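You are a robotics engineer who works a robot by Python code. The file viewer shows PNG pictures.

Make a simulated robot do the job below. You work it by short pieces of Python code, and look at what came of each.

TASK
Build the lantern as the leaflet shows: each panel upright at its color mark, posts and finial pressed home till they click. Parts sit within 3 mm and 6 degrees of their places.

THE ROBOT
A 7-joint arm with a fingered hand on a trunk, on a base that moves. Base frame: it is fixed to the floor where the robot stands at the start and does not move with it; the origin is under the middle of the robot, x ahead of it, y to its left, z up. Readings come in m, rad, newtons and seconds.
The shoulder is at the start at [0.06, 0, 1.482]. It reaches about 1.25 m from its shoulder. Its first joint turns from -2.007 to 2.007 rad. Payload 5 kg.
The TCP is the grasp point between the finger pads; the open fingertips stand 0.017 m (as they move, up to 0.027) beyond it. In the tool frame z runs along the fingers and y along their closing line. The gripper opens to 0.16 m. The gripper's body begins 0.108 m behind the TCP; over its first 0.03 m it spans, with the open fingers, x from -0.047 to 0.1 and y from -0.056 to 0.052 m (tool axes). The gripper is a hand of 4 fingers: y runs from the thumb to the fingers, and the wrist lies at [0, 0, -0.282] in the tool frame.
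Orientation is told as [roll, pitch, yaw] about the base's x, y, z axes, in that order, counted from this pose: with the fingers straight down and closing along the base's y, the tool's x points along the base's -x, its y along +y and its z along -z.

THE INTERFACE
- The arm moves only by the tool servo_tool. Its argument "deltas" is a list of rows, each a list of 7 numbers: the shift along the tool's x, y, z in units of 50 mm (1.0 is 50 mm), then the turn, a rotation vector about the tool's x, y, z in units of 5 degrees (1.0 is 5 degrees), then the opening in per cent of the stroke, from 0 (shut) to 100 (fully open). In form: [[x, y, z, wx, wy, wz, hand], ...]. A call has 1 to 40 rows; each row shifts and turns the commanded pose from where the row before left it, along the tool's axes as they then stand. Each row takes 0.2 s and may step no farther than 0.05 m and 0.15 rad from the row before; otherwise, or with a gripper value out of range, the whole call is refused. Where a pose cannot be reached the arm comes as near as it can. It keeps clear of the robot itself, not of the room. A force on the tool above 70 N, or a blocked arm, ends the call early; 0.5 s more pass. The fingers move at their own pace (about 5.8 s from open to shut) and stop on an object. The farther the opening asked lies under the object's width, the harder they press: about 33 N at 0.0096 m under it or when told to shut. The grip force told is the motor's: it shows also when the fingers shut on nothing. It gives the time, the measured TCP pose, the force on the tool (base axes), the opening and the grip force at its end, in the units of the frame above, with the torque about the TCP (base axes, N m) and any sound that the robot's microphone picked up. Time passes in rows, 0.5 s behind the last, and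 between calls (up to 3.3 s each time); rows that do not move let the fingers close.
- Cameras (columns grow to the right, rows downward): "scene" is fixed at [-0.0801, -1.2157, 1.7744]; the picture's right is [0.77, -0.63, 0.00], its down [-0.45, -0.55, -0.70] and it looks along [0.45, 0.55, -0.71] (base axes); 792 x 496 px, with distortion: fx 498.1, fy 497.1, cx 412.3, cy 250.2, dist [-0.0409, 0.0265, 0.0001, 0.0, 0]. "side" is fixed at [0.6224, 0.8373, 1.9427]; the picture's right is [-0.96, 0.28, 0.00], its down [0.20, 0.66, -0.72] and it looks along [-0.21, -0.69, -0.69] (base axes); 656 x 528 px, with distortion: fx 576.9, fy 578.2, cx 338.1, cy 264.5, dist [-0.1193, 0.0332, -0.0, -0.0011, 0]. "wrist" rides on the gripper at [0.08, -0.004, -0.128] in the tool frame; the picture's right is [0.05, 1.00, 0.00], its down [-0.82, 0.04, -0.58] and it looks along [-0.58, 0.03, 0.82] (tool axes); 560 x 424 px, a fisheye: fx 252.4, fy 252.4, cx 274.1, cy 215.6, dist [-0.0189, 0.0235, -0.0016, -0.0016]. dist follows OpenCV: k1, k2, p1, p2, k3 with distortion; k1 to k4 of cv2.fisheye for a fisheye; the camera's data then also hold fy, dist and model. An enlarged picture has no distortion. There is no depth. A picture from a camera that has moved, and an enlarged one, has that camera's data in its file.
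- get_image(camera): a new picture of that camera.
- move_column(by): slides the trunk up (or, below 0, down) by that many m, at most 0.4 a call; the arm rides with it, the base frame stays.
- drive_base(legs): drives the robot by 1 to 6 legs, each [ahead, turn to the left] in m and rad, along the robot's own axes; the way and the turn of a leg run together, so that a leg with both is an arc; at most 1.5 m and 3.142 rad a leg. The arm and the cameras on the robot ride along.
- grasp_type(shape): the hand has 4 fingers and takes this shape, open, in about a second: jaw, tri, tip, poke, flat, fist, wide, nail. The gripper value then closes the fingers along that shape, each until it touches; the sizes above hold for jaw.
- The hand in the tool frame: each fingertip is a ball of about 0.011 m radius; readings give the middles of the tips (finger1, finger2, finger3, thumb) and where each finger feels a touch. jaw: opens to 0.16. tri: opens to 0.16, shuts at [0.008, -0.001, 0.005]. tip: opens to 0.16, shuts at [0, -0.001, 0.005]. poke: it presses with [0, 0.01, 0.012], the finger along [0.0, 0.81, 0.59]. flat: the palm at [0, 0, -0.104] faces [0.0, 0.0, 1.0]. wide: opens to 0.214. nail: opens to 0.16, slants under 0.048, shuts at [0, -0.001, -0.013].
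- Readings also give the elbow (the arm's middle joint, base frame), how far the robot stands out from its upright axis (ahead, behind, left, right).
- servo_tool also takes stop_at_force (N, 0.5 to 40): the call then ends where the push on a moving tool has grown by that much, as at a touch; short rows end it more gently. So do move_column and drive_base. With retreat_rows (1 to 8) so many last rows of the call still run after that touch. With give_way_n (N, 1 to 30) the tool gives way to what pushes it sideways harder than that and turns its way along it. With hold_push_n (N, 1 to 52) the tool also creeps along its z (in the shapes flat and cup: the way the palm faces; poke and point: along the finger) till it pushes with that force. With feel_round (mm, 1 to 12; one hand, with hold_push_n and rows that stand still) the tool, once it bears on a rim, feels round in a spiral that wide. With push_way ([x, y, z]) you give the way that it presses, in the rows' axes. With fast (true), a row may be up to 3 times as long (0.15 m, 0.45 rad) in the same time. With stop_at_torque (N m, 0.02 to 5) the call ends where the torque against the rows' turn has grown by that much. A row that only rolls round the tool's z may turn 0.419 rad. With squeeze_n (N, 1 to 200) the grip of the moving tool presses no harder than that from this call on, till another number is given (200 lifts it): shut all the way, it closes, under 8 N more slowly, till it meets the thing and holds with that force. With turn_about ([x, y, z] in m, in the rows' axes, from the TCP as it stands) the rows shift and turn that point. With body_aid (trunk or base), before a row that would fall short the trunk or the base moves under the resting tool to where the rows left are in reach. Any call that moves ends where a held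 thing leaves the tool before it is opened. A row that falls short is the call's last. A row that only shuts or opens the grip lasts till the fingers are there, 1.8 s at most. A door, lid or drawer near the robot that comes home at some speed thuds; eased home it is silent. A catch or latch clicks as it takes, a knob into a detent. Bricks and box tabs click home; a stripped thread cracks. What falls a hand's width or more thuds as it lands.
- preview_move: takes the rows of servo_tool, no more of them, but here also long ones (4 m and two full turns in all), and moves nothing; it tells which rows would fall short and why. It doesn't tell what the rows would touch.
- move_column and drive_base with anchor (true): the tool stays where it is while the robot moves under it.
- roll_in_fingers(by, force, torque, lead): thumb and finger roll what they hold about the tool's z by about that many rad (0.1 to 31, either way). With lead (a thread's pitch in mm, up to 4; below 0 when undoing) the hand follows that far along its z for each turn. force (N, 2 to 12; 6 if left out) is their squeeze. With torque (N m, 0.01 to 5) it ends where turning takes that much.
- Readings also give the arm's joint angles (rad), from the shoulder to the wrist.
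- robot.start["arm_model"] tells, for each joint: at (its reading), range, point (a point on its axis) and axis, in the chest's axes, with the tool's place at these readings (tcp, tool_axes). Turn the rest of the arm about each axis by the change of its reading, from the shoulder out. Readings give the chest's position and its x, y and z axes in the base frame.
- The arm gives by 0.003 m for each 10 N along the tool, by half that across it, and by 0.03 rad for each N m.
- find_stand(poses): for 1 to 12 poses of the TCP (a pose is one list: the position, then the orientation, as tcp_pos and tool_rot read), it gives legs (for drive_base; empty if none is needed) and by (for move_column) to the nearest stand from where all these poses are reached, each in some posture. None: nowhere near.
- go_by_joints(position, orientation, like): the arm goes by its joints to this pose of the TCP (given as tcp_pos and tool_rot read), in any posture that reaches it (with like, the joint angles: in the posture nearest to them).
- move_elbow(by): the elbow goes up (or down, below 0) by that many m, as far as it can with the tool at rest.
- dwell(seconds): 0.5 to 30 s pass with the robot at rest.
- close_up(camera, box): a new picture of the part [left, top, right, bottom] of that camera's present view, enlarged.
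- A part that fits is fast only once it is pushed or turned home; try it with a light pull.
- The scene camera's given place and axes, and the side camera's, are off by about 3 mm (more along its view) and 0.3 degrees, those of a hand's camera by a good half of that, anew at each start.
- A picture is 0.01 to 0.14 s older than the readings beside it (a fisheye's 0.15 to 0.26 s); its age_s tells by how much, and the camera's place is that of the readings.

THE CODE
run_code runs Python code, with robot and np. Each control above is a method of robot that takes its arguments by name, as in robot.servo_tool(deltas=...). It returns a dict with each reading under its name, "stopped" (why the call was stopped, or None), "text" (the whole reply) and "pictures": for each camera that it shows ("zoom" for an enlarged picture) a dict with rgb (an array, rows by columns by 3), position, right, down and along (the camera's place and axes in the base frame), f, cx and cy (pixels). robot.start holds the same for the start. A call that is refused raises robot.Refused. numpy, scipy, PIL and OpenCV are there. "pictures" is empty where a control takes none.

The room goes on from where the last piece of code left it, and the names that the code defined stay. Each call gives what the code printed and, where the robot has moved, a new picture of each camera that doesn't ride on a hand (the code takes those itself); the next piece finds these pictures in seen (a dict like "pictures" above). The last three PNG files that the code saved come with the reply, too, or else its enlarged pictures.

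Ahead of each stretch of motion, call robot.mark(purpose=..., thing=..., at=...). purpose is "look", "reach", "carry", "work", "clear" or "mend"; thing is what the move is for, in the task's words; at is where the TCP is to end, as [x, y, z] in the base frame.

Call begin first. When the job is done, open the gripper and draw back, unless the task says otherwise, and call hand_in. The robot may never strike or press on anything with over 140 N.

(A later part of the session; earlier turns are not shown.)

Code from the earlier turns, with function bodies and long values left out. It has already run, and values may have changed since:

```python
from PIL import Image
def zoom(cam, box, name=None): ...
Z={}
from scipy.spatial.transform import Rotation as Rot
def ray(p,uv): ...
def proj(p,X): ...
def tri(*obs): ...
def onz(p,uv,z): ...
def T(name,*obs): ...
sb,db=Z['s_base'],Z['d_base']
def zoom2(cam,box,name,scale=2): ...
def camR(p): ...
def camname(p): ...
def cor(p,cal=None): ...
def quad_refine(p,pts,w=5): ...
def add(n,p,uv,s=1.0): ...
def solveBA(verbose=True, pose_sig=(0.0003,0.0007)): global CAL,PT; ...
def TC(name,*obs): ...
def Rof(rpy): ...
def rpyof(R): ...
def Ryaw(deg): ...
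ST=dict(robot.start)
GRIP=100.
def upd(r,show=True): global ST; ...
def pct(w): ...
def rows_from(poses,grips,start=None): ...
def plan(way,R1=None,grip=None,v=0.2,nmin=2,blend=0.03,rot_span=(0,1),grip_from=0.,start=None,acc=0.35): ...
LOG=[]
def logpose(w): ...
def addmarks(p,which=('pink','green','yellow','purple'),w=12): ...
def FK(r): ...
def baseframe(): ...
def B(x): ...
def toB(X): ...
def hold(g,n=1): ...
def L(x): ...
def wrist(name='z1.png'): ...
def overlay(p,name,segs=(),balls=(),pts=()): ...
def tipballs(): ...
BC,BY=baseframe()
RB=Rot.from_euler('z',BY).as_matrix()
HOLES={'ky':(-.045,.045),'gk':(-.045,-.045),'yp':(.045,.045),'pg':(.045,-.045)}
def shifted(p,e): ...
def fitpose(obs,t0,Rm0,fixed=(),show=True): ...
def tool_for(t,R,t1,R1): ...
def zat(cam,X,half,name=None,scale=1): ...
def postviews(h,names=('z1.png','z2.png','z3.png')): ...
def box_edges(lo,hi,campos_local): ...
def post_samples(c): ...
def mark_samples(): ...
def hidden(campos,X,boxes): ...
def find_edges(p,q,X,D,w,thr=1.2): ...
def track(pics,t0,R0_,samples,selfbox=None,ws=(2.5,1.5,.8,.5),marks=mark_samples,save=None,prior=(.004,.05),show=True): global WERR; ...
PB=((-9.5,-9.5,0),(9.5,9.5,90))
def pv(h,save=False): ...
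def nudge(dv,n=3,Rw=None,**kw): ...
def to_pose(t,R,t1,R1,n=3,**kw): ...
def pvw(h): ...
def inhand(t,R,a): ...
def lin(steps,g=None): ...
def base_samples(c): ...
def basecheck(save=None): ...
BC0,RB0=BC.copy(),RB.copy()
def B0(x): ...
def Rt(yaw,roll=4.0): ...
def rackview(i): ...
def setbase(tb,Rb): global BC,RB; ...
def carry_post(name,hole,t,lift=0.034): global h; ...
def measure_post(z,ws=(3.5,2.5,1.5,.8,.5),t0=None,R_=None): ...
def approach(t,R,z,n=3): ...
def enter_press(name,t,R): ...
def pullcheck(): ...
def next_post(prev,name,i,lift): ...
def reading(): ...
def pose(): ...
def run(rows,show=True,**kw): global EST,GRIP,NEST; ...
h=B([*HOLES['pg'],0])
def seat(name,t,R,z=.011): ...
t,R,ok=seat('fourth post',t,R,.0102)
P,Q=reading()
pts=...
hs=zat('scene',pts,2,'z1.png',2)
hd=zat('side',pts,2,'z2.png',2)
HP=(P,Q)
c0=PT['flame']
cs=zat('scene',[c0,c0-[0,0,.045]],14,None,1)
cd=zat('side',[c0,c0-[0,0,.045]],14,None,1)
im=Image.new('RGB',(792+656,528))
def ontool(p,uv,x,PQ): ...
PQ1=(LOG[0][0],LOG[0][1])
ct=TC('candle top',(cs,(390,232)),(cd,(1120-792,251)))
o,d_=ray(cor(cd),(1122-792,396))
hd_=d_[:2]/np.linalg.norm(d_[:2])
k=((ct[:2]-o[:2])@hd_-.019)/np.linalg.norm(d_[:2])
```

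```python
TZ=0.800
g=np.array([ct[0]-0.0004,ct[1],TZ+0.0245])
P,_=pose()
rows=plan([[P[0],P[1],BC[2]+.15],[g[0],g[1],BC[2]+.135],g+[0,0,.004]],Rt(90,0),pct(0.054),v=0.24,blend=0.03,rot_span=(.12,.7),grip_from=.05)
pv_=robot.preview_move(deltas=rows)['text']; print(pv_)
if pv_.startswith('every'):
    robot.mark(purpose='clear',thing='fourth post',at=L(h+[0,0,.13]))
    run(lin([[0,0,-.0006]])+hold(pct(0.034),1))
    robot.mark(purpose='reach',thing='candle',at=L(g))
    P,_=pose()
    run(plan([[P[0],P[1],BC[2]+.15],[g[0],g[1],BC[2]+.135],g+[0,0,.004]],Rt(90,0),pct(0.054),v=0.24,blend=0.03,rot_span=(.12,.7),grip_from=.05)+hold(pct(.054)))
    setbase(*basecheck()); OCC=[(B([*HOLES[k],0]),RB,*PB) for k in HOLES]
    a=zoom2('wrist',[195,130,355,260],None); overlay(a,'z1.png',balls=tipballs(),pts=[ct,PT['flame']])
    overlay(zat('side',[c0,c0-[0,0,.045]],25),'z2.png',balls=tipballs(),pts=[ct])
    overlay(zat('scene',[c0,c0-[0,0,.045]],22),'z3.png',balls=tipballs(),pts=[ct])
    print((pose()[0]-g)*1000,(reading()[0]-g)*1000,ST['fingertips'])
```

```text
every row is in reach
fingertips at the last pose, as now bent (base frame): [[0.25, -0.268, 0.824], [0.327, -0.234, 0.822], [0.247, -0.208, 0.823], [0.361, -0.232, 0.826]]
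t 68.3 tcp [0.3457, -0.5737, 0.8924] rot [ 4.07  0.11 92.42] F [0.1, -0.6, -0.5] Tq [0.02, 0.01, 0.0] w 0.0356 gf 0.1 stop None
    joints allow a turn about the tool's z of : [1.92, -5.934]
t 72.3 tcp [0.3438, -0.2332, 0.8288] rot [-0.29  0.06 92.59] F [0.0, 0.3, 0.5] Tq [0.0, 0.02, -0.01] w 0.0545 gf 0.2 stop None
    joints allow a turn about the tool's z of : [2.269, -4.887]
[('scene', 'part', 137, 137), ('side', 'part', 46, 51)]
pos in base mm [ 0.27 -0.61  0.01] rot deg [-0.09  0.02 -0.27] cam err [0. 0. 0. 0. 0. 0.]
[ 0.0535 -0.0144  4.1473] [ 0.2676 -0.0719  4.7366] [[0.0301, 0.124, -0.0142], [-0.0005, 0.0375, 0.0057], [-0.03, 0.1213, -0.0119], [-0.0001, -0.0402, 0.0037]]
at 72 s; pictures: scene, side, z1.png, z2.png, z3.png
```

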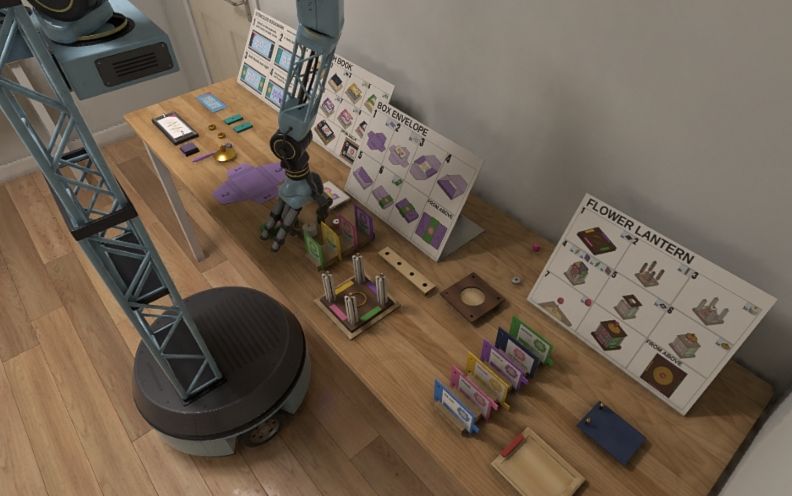

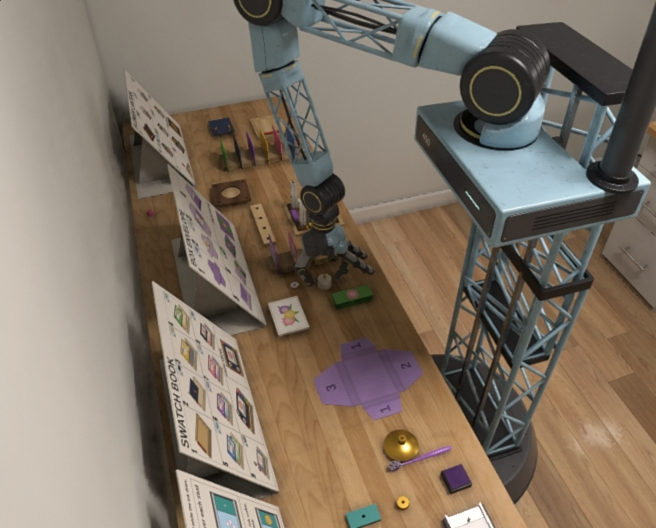

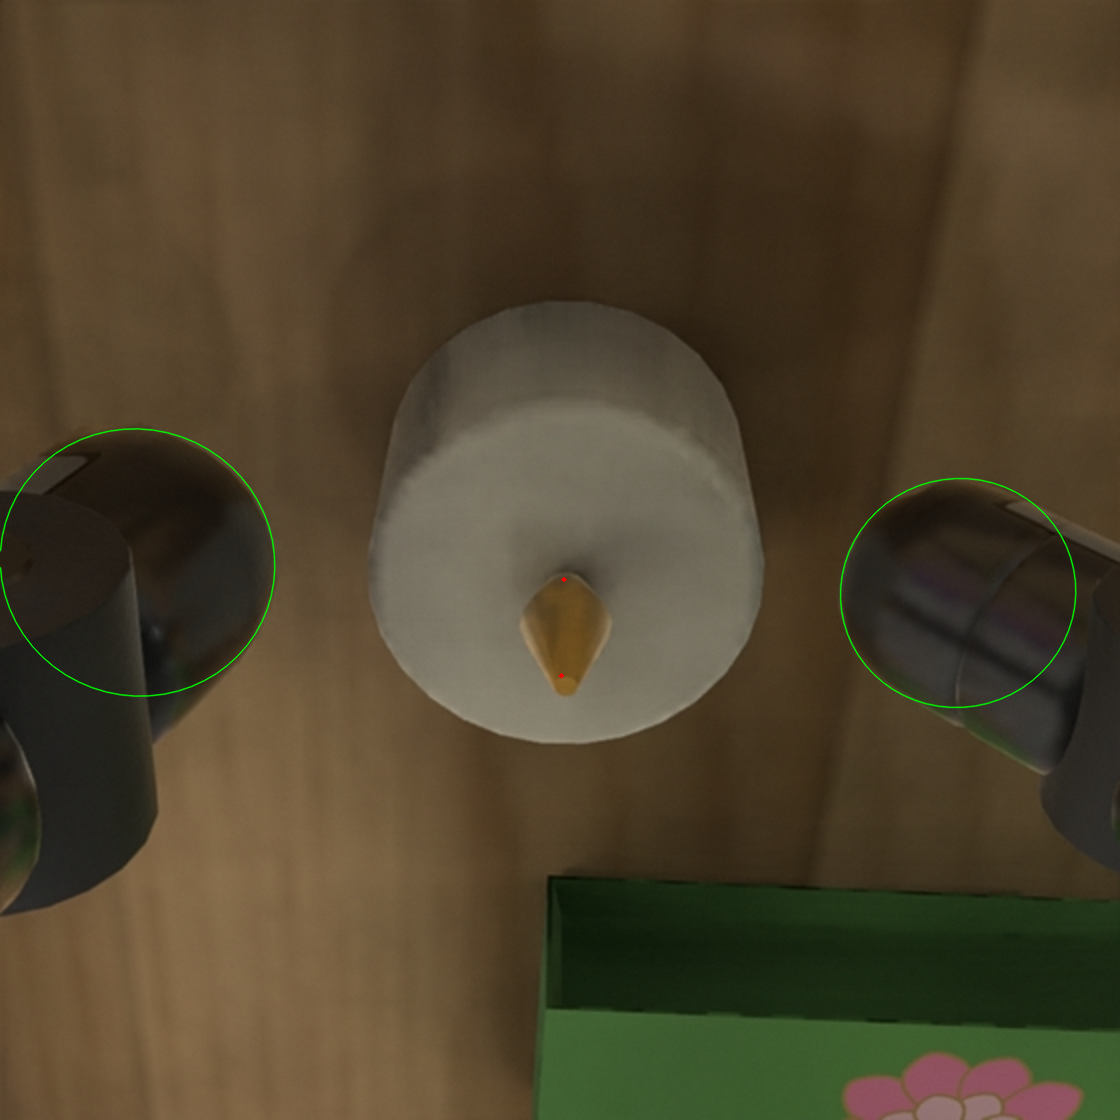

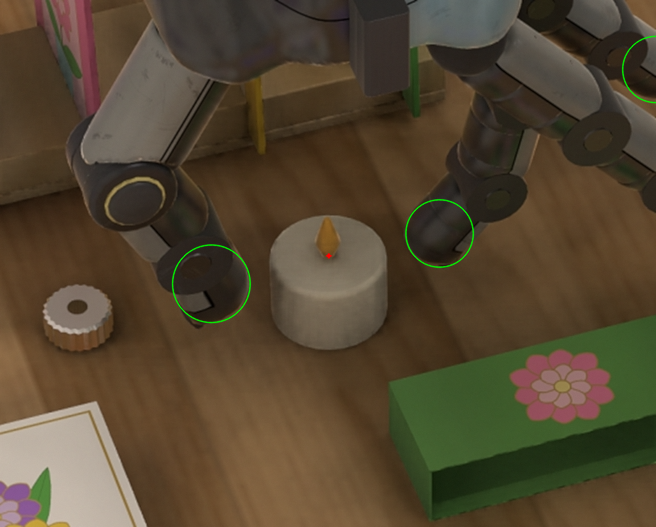

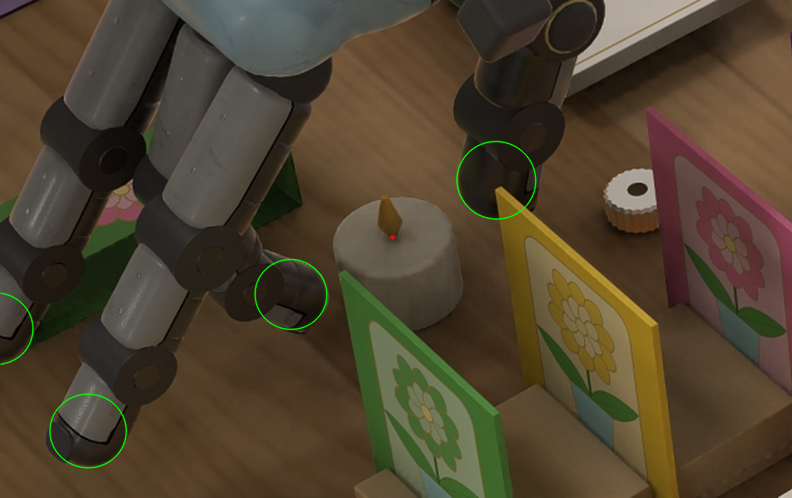

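```python
run(lin([[-.0005,.0001,-.0022],[-.0003,0,-.002]],pct(.044))+hold(pct(.032),1),squeeze_n=10)
print(ST['fingertips'])
P0,Q0=pose(); cb=np.r_[ct[:2],TZ]; off=P0-cb; print(off)
if ST['grasp_force']>4:
    P1=BC+off
    robot.mark(purpose='carry',thing='candle',at=L(P1))
    zt=BC[2]+.145
    run(plan([[P0[0],P0[1],zt],[P1[0],P1[1],zt],P1+[0,0,.085]],Rt(90,0),v=0.2,blend=0.025)+hold(GRIP,1))
    print(ST['fingertips'])
    a=wrist('z1.png')
    pts=[B([i*.06,j*.06,k]) for i in(-1.8,1) for j in(-1,1) for k in (0,.16)]
    zat('side',pts,2,'z2.png');zat('scene',pts,2,'z3.png')
```

```text
t 74.2 tcp [0.3422, -0.2329, 0.8232] rot [-0.29  0.06 92.59] F [-0.4, 0.7, -0.4] Tq [0.0, 0.01, -0.02] w 0.0334 gf 6.7 stop None
    touch : [None, [-0.0001, 0.0184, 0.0057], None, [0.0, -0.0179, 0.0038]]
    joints allow a turn about the tool's z of : [2.269, -4.887]
[[0.0301, 0.1114, -0.0035], [0.0, 0.0269, 0.0058], [-0.0307, 0.1092, -0.0032], [0.0, -0.0275, 0.0036]]
[-0.0013  0.0002  0.0244]
t 78.5 tcp [0.2983, -0.5339, 0.9258] rot [-0.11  0.29 92.48] F [0.0, -0.3, -1.0] Tq [0.0, 0.02, -0.01] w 0.0331 gf 4.8 stop None
    touch : [None, [-0.0001, 0.0189, 0.0061], None, [0.0, -0.0182, 0.0039]]
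    joints allow a turn about the tool's z of : [2.094, -6.109]
[[0.0304, 0.1059, -0.0008], [0.0, 0.0269, 0.0058], [-0.0302, 0.1047, 0.0004], [0.0, -0.0275, 0.0036]]
cam in tool [ 0.0808 -0.0042 -0.1288] [-27.7687 -26.6676  84.1055]
at 78 s; pictures: scene, side, z1.png, z2.png, z3.png
```

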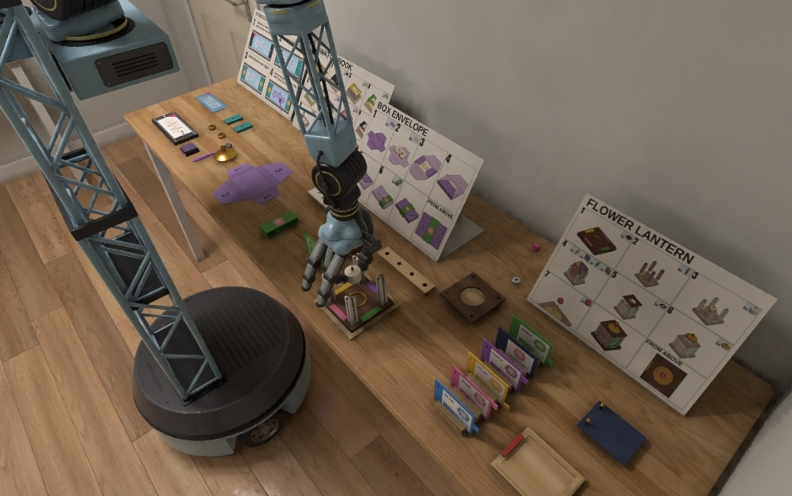

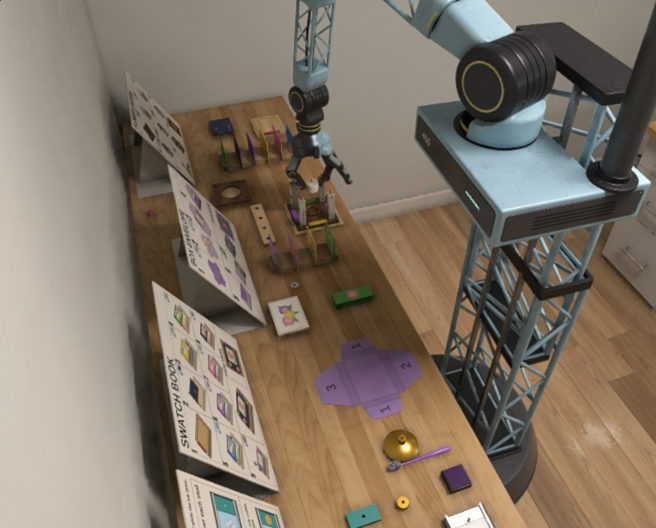

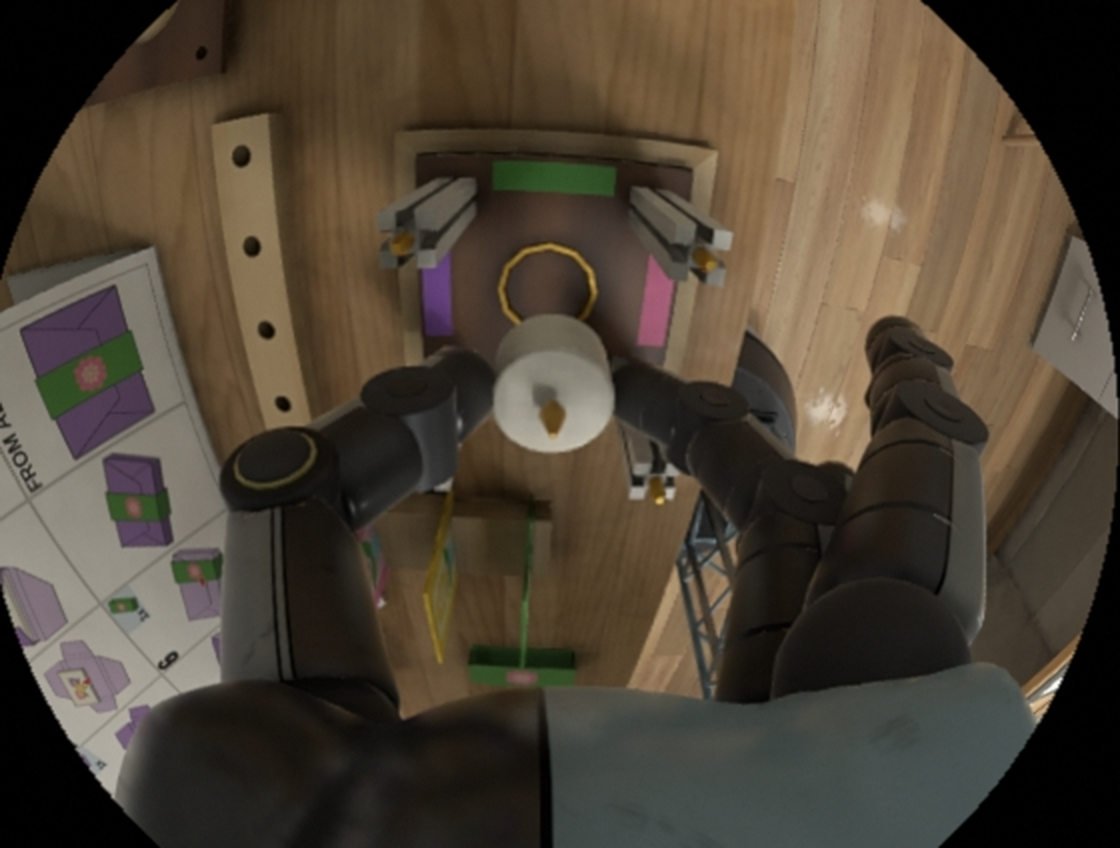

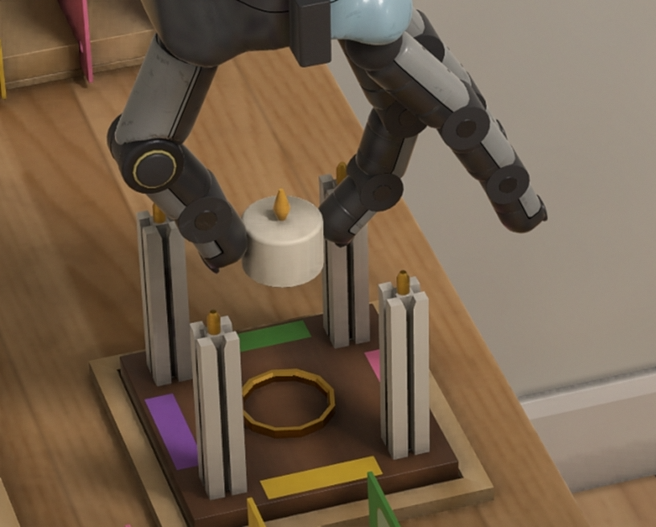

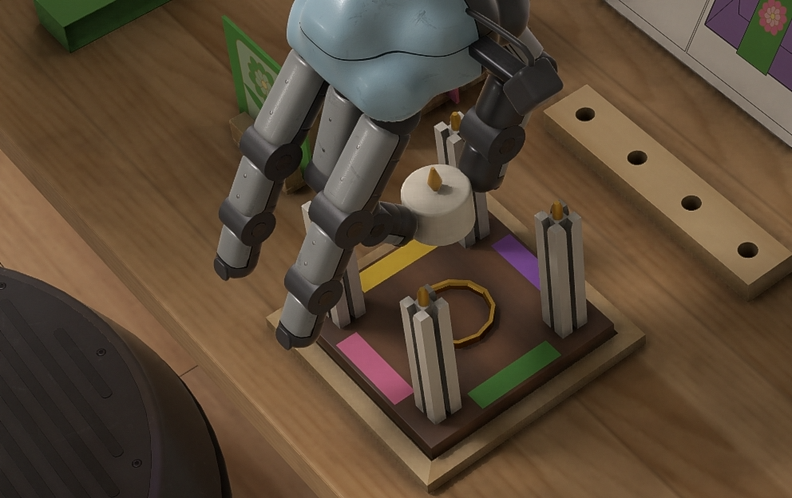

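```python
def rev_samples(profile,n=60):
    """silhouette of a convex body of revolution (profile: (r,z) mm)"""
    pr=np.array(profile,float); an=np.linspace(0,2*np.pi,180,endpoint=False)
    V=np.array([[r*np.cos(a),r*np.sin(a),z] for r,z in pr for a in an])
    from scipy.spatial import ConvexHull
    def fn(c):
        d=V.mean(0)-c; d/=np.linalg.norm(d); e1=np.cross(d,[0,0,1.]);e1/=np.linalg.norm(e1);e2=np.cross(d,e1)
        W=V-c; uv=np.stack([W@e1,W@e2],1)/(W@d)[:,None]; k=ConvexHull(uv).vertices; k=np.r_[k,k[0]]
        s=np.r_[0,np.cumsum(np.linalg.norm(np.diff(uv[k],axis=0),axis=1))]; q=np.linspace(0,s[-1],n,endpoint=False)+s[-1]/n/2
        f=lambda q:np.stack([np.interp(q,s,V[k][:,j]) for j in range(3)],1)
        X=f(q); D=f(q+s[-1]/400)-f(q-s[-1]/400); D-=np.outer(D@d,d)
        return X/1000,D/np.linalg.norm(D,axis=1)[:,None]
    return fn
cand=rev_samples([(18,0),(19,1),(19,22.5),(17.3,24.3)],90)
def meas(samples,t0,R0_,ext,ws=(3,2,1.2,.7),prior=(.004,.05),pad=8):
    pts=[t0+R0_@np.array(e)/1000 for e in ext]
    pics=[zat('scene',pts,pad,None,2),zat('side',pts,pad,None,2)]
    t,R=track(pics,t0,R0_,samples,ws=ws,save=('z1.png','z2.png'),prior=prior)
    for n in('z1.png','z2.png'): im=Image.open(n); im.resize((im.width//2,im.height//2),Image.LANCZOS).save(n)
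    return t,R
CE=[(-20,-20,0),(20,20,0),(-20,20,0),(20,-20,0),(0,0,45)]
t,R=meas(cand,pose()[0]-off,RB,CE)
```

```text
[('scene', 'part', 47, 75), ('side', 'part', 51, 69)]
pos in base mm [-1.12 -0.52 83.94] rot deg [ 0.89 -1.54 -1.33] cam err [0. 0. 0. 0. 0. 0.]
at 78 s; pictures: z1.png, z2.png
```

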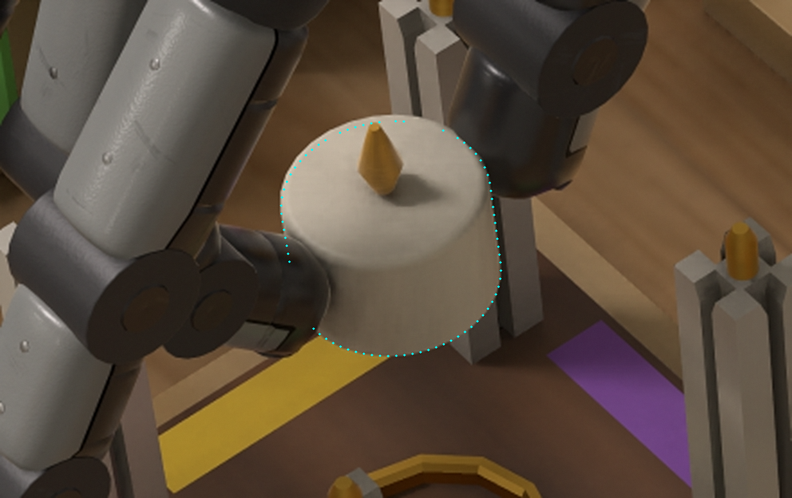

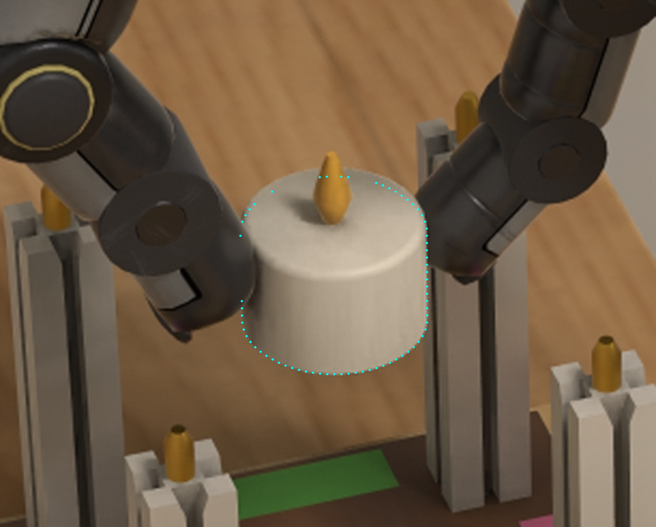

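```python
t0=pose()[0]-off; pts=[t0+RB@np.array(e)/1000 for e in CE]
s=zat('scene',pts,8); d=zat('side',pts,8)
f1=TC('tip',(s,(375,127)),(d,(332,154))); f0=TC('base',(s,(384,191)),(d,(333,221))); ax=(f1-f0)/np.linalg.norm(f1-f0); print(np.degrees(ax@RB))
Rg=Rot.from_rotvec(np.cross([0,0,1],ax)).as_matrix()@RB
t,R=meas(cand,f0-ax*.0243,Rg,CE,prior=(.01,.3))
print(toB(t+R@[0,0,.0413])*1000,toB(f1)*1000)
```

```text
tip [ 0.2976 -0.533   0.9427] res mm [-0.1  0.  -0. ]
base [ 0.2977 -0.5333  0.9259] res mm [ 0. -0.  0.]
[-0.3397  1.1141 57.2839]
[('scene', 'part', 48, 66), ('side', 'part', 46, 62)]
pos in base mm [-1.31 -0.9  84.02] rot deg [-0.41 -0.65 -0.55] cam err [0. 0. 0. 0. 0. 0.]
[ -1.7851  -0.5971 125.3134] [ -1.9575  -0.6861 125.72  ]
at 78 s; pictures: z1.png, z2.png
```

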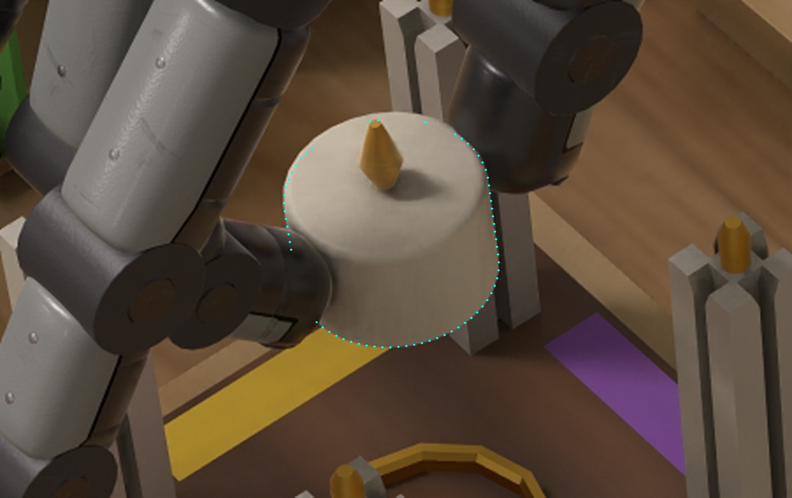

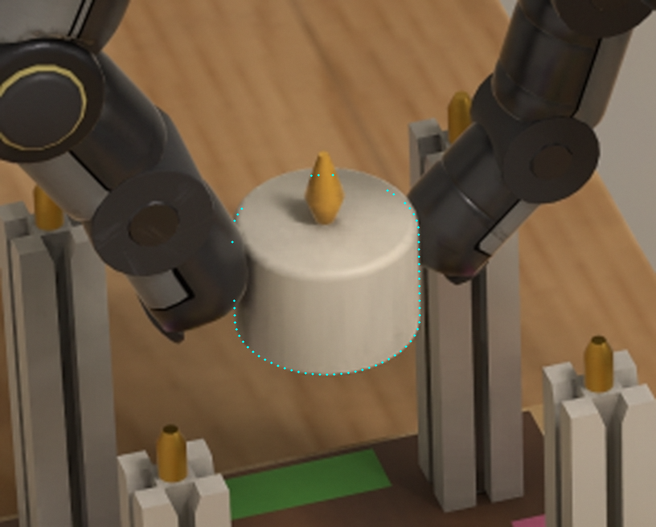

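```python
cand=rev_samples([(18.3,0),(19,.7),(19,23.3),(18,24.8)],90)
P,Q=pose(); dv=RB@np.array([.0015,.0009,0])
run(plan([P+dv+[0,0,-.02],P+dv+[0,0,-.075]],v=0.1)+hold(GRIP,1))
print(ST['fingertips'])
t,R=meas(cand,BC+[0,0,.009],RB,CE,prior=(.004,.01))
pts=[B([i*.06,j*.06,k]) for i in(-1.8,1) for j in(-1,1) for k in (0,.12)]
zat('side',pts,2,'z3.png');
```

```text
t 80.2 tcp [0.3012, -0.5323, 0.85] rot [-0.17  0.11 92.53] F [-0.1, 0.1, 0.2] Tq [0.0, -0.02, -0.02] w 0.033 gf 4.0 stop None
    touch : [None, [-0.0002, 0.0191, 0.0063], None, [-0.0003, -0.0179, 0.0043]]
    joints allow a turn about the tool's z of : [2.094, -6.109]
[[0.0301, 0.1052, -0.0006], [0.0001, 0.0284, 0.0063], [-0.0304, 0.1043, 0.0001], [0.0006, -0.0289, 0.0041]]
[('scene', 'part', 39, 67), ('side', 'part', 49, 84)]
pos in base mm [ 0.62 -0.7   9.58] rot deg [-2.19  0.72 -0.04] cam err [0. 0. 0. 0. 0. 0.]
at 80 s; pictures: scene, side, z1.png, z2.png, z3.png
```

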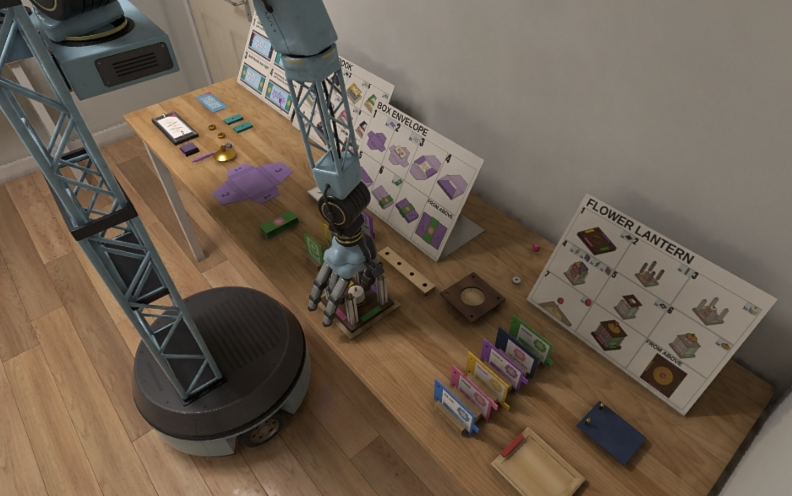

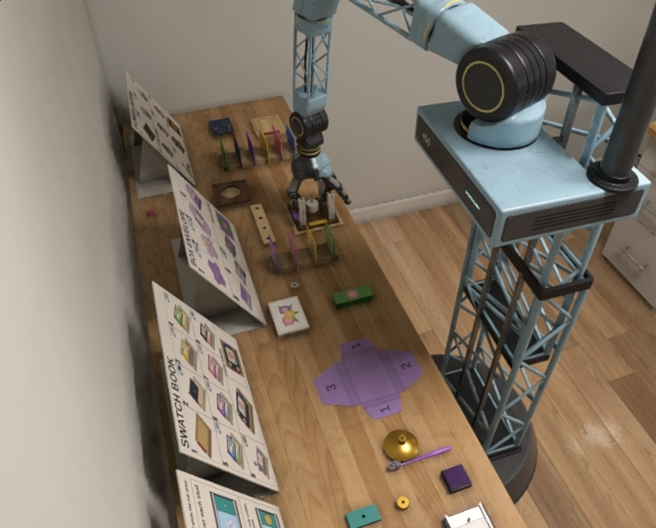

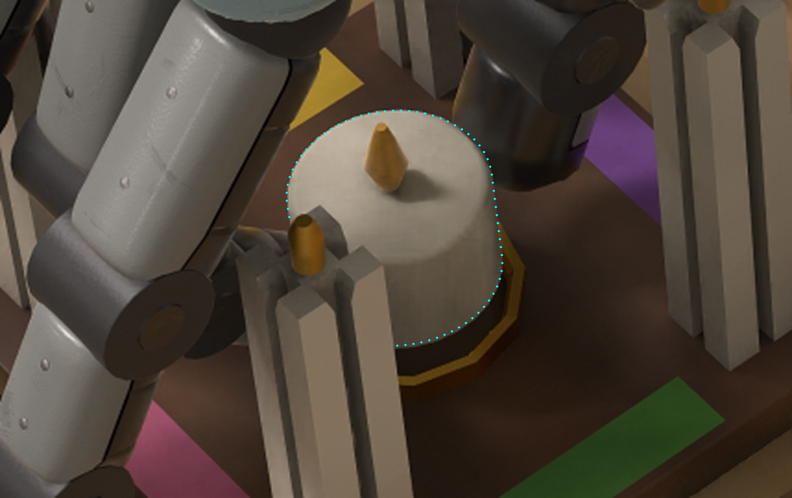

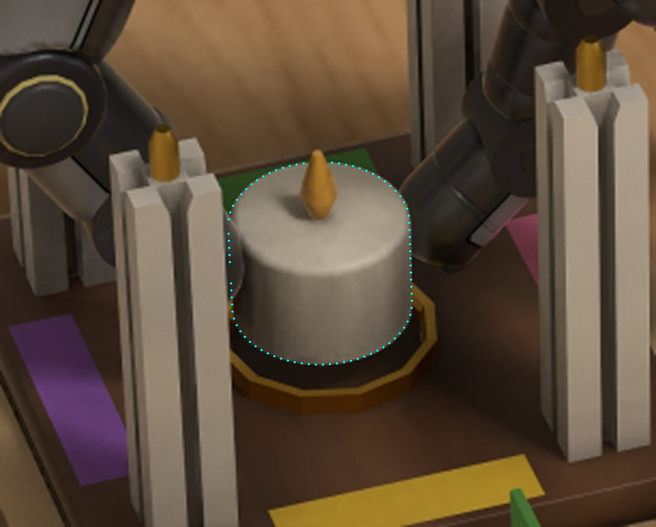

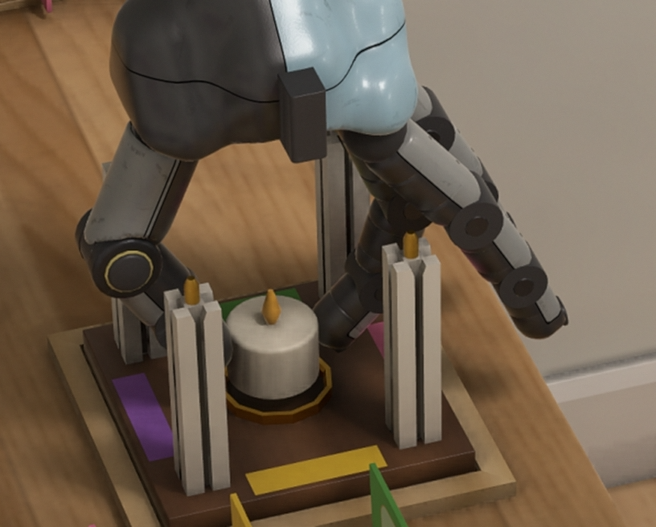

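```python
r=run(lin([[-.0006,.0004,-.0015]]+[[0,0,-.0018]]*3+[[0,0,-.001]]*3+[[0,0,0]]*2),stop_at_force=2.5)
print(ST['fingertips'])
t,R=meas(cand,BC+[0,0,.001],RB,CE,prior=(.004,.01))
zat('side',pts,2,'z3.png');
```

```text
t 82.2 tcp [0.2996, -0.5339, 0.8426] rot [-0.17  0.23 92.53] F [-0.1, 0.0, 1.2] Tq [0.0, 0.01, 0.01] w 0.0331 gf 4.3 stop None
    mean force : [0.0, -0.79, 0.75]
    touch : [None, [0.0008, 0.0186, 0.0062], None, [-0.0002, -0.0175, 0.0036]]
    joints allow a turn about the tool's z of : [2.094, -6.109]
[[0.0308, 0.1033, -0.0006], [0.0001, 0.0284, 0.0063], [-0.0296, 0.1024, -0.0002], [0.0006, -0.0289, 0.0041]]
[('scene', 'part', 42, 62), ('side', 'part', 48, 81)]
pos in base mm [-0.09 -0.07  0.68] rot deg [-0.61 -0.03  0.1 ] cam err [0. 0. 0. 0. 0. 0.]
at 82 s; pictures: scene, side, z1.png, z2.png, z3.png
```

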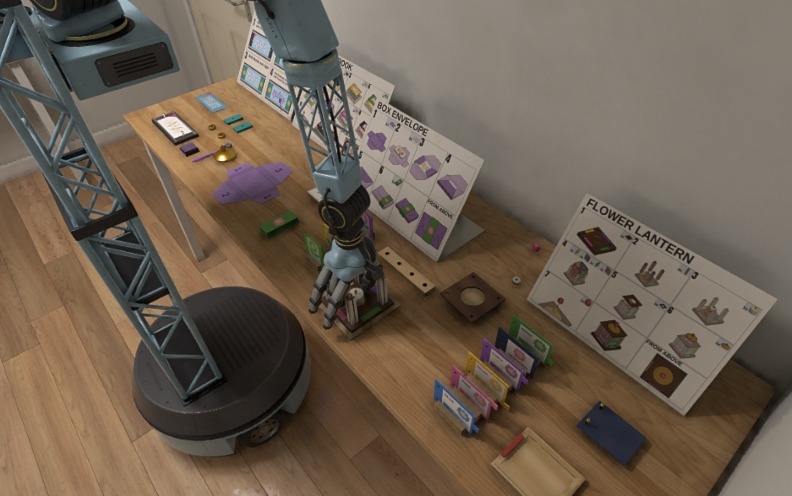

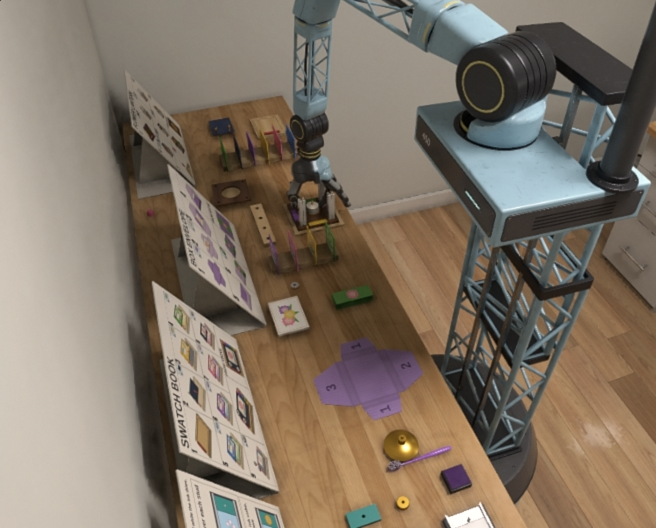

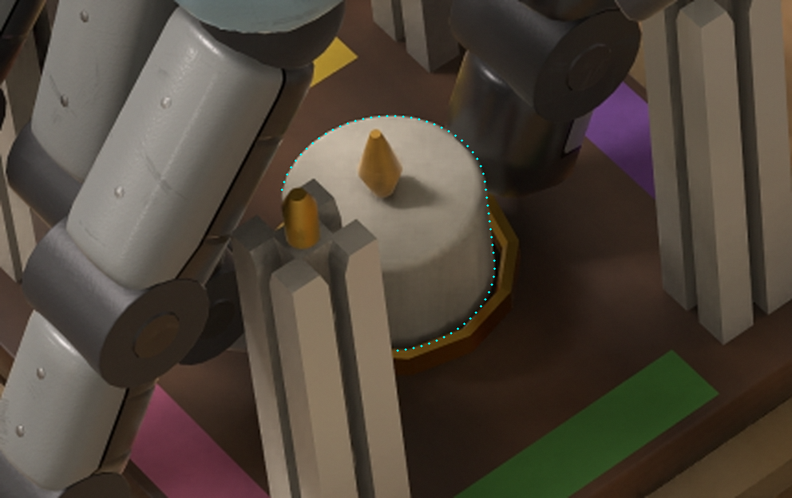

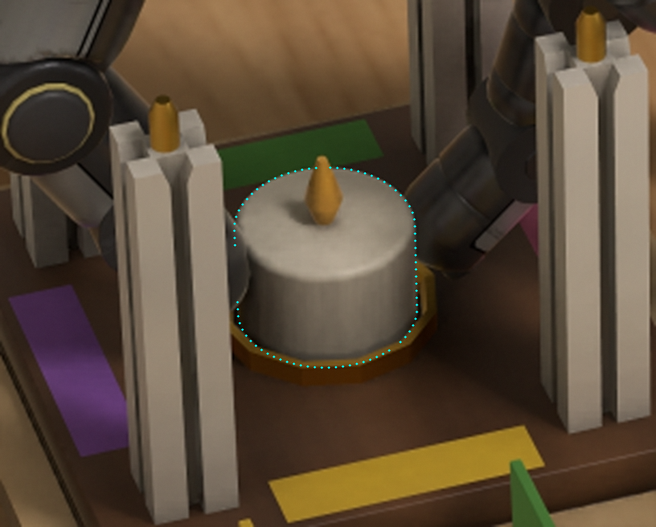

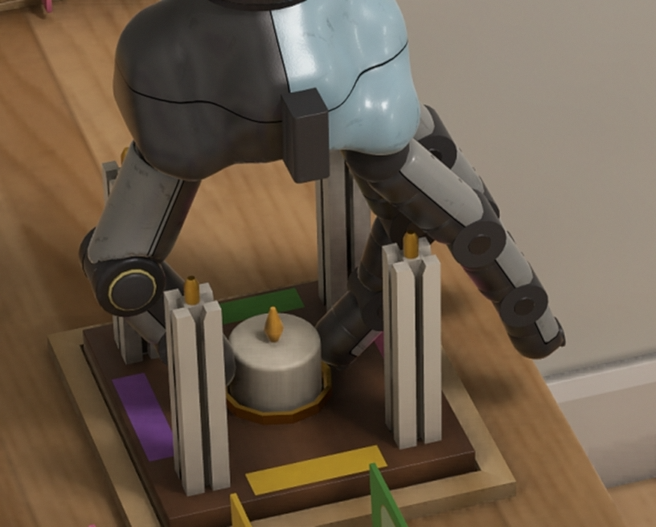

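```python
s,d=Z['s_pan'],Z['d_pan']; wq=Z['w1_pan']
print(toB(TC('pink bottom -y',(s,(508,322)),(Z['w_pan'],(195,502))))*1000, toB(TC('pink bottom -y',(s,(509,322)),(wq,(517,105))))*1000)
PW,PH,PTH=79.5,88.0,2.8
def panel_samples(c):
    S=[]
    for a,b,ax,nv in box_edges((-PTH/2,-PW/2,0),(PTH/2,PW/2,PH),c):
        if ax==0 or nv==2: continue
        for f in np.linspace(.03,.97,20): S.append((a+(b-a)*f,(b-a)/np.linalg.norm(b-a)))
    return np.array([s[0] for s in S])/1000,np.array([s[1] for s in S])
def up2(p):
    im=Image.fromarray(p['rgb']); q={k:v for k,v in p.items() if k!='_g'}; q['rgb']=np.array(im.resize((im.width*2,im.height*2),Image.BICUBIC)); q['f']=p['f']*2; q['cx']=p['cx']*2+.5; q['cy']=p['cy']*2+.5; return q
s2,d2=up2(s),up2(d); PAN={}
OCCs=OCC; OCC=[(B0([0,0,0]),RB0,(-8,157,-17),(182,213,4))]
for n in('green','yellow','pink','purple'):
    t0=(PT['P'+n+'+']+PT['P'+n+'-'])/2-[0,0,PH/1000]; print(n,toB(t0)*1000,np.linalg.norm(PT['P'+n+'+']-PT['P'+n+'-']))
    PAN[n]=track([s2,d2],t0,RB0,panel_samples,ws=(1.2,.8,.6),save=('z1.png','z2.png') if n=='yellow' else None)
OCC=OCCs
```

```text
pink bottom -y [ 0.4033 -0.3843  0.809 ] res mm [-0. -0. -0.]
pink bottom -y [ 0.4051 -0.3828  0.8062] res mm [ 0.2 -0.4 -0.3]
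[110.316  143.164   -7.9016] [112.2072 144.5968 -10.7157]
green [  4.5814 185.3592 -12.37  ] 0.07795712259189008
[('scene', 'part', 59, 62), ('side', 'part', 53, 58)]
pos in base mm [  3.07 186.26 -13.31] rot deg [ 0.18  1.07 -0.31] cam err [0. 0. 0. 0. 0. 0.]
yellow [ 59.643  185.1341 -12.2289] 0.07904863020353434
[('scene', 'part', 60, 62), ('side', 'part', 58, 58)]
pos in base mm [ 57.98 186.06 -13.34] rot deg [ 0.15  1.14 -0.3 ] cam err [0. 0. 0. 0. 0. 0.]
pink [114.5355 185.0628 -12.3305] 0.07902701275324414
[('scene', 'part', 58, 62), ('side', 'part', 58, 59)]
pos in base mm [112.93 186.03 -13.48] rot deg [ 0.07  1.18 -0.28] cam err [0. 0. 0. 0. 0. 0.]
purple [169.2878 185.0656 -12.4006] 0.07919828691134151
[('scene', 'part', 59, 62), ('side', 'part', 59, 59)]
pos in base mm [167.89 185.88 -13.52] rot deg [-0.06  1.24 -0.26] cam err [0. 0. 0. 0. 0. 0.]
at 82 s; pictures: z1.png, z2.png
```

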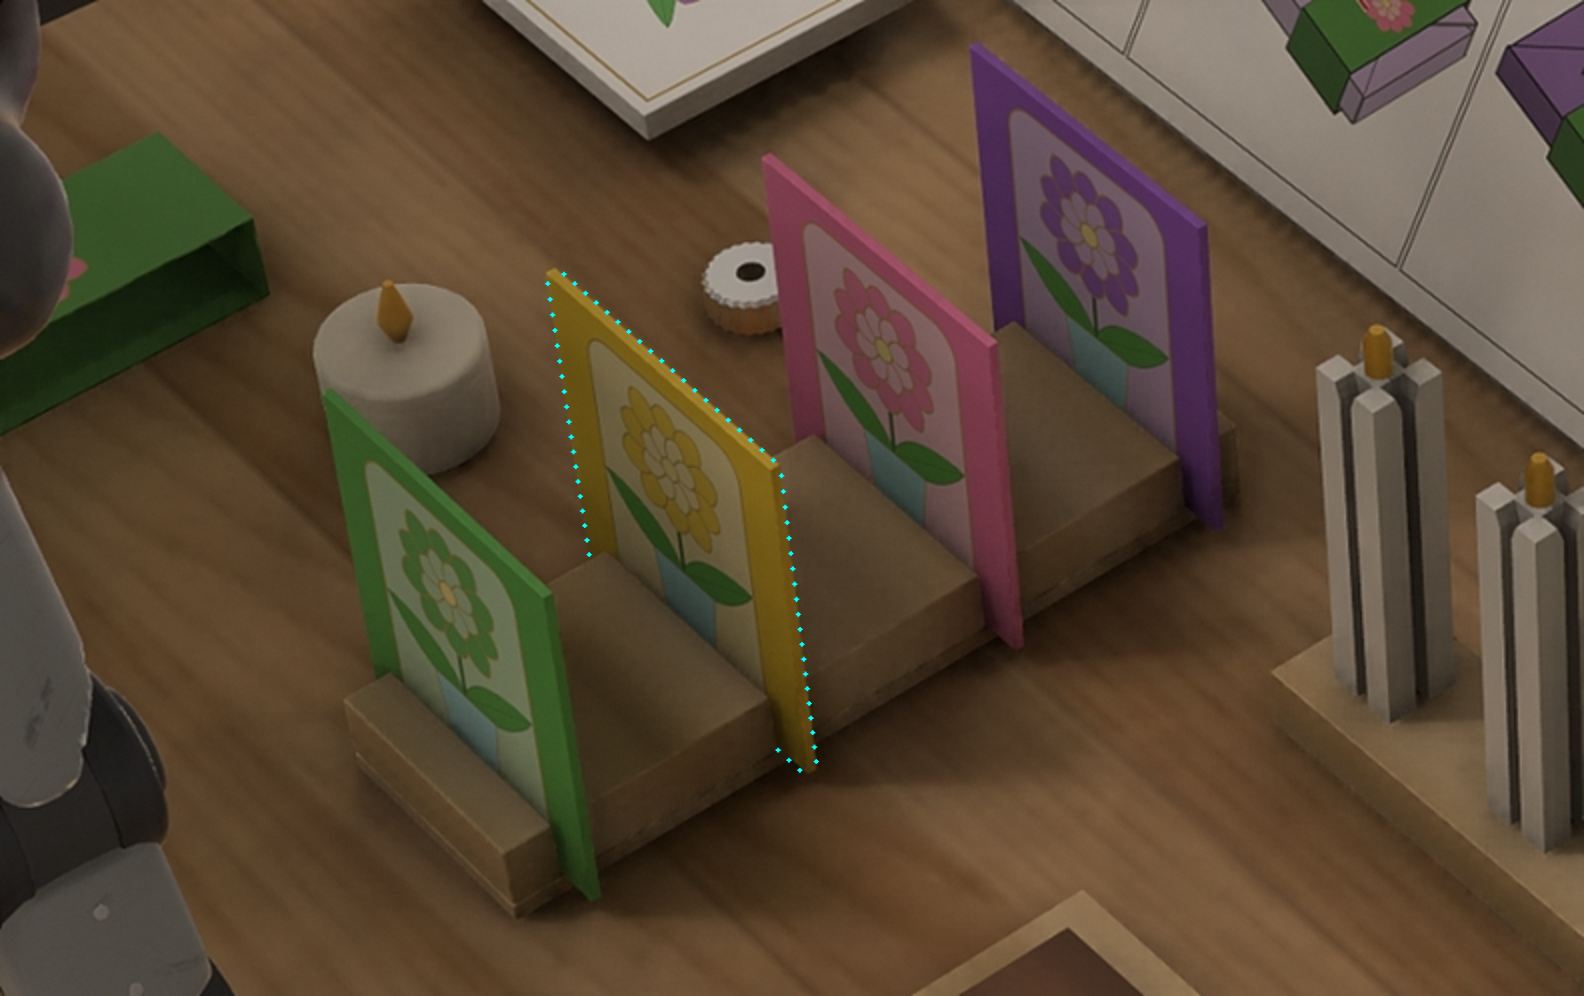

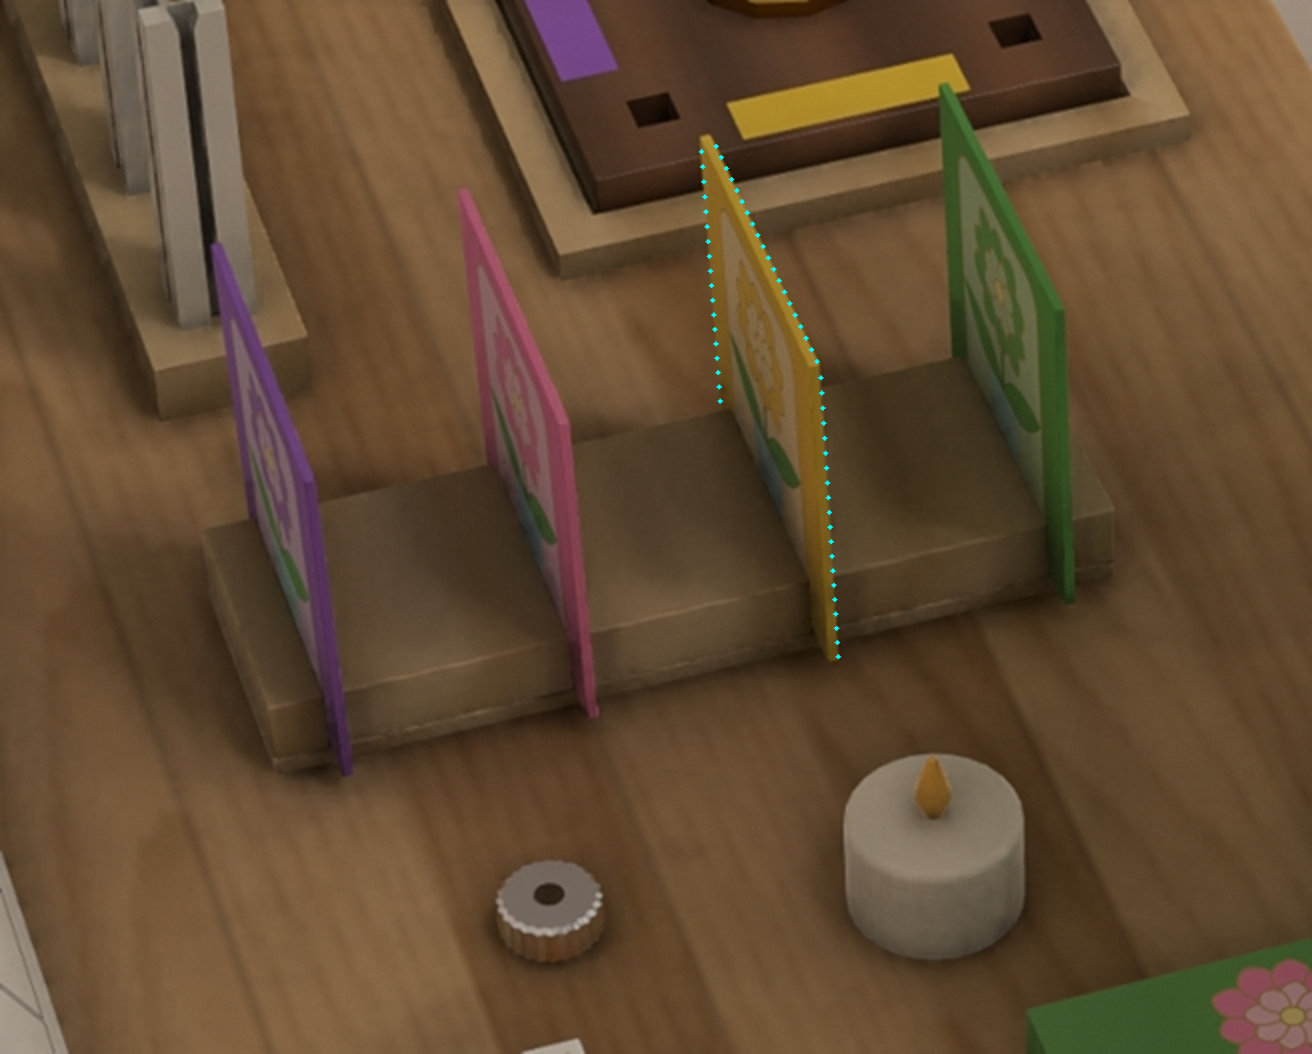

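```python
def panel_grasp(n,roll=5.3):
    t,R=PAN[n]; Q=Rt(90,roll); return t+R@[0,0,.074]-Q@[0,-.0005,.005],Q
def grasp_view(n):
    t,R=PAN[n]; a=zoom2('wrist',[205,110,345,270],None)
    cs_=[t+R@np.array([0,j*PW/2,k*PH])/1000 for j,k in((-1,0),(1,0),(1,1),(-1,1))]
    overlay(a,'z3.png',segs=[(cs_[i],cs_[(i+1)%4]) for i in range(4)],balls=tipballs()); Image.open('z3.png').resize((700,700),Image.LANCZOS).save('z3.png')
    g,Q=panel_grasp(n); print('est-g',(pose()[0]-g)*1000,'read-g',(reading()[0]-g)*1000,ST['fingertips']); return a
robot.mark(purpose='clear',thing='candle',at=L(BC+[0,0,.14]))
run(hold(pct(0.046),1))
g,Q=panel_grasp('green')
robot.mark(purpose='reach',thing='green panel',at=L(g))
P,_=pose()
run(plan([[P[0],P[1],BC[2]+.145],[g[0],g[1],BC[2]+.135],g],Q,pct(0.018),v=0.22,blend=0.03,rot_span=(.3,.85),grip_from=.17)+hold(pct(.018)))
setbase(*basecheck()); OCC=[(B([*HOLES[k],0]),RB,*PB) for k in HOLES]
meas(cand,BC,RB,CE,prior=(.004,.005))
a=grasp_view('green')
```

```text
t 83.7 tcp [0.2995, -0.5338, 0.8425] rot [-0.17  0.23 92.53] F [0.1, -0.2, -0.2] Tq [0.02, 0.01, 0.01] w 0.0454 gf 0.1 stop None
    mean force : [-0.06, -0.01, 0.0]
    joints allow a turn about the tool's z of : [2.094, -6.109]
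t 86.8 tcp [0.2951, -0.3456, 0.8812] rot [ 5.27 -0.17 92.82] F [0.1, 0.3, 0.4] Tq [0.03, 0.0, 0.0] w 0.0177 gf 0.0 stop None
    joints allow a turn about the tool's z of : [2.443, -6.283]
[('scene', 'part', 136, 136), ('side', 'part', 63, 65)]
pos in base mm [-0.04 -0.1   0.13] rot deg [-0.04  0.1   0.04] cam err [0. 0. 0. 0. 0. 0.]
[('scene', 'part', 51, 62), ('side', 'part', 9, 38)]
pos in base mm [ 0.76  1.51 -1.08] rot deg [-0.01 -0.16  0.01] cam err [0. 0. 0. 0. 0. 0.]
est-g [ 0.1052  0.1521 -0.1537] read-g [ 0.5259  0.7605 -0.7687] [[0.0299, 0.1235, -0.0138], [0.0, 0.0188, 0.0059], [-0.0308, 0.1244, -0.0152], [-0.0002, -0.0211, 0.0042]]
at 87 s; pictures: scene, side, z1.png, z2.png, z3.png
```

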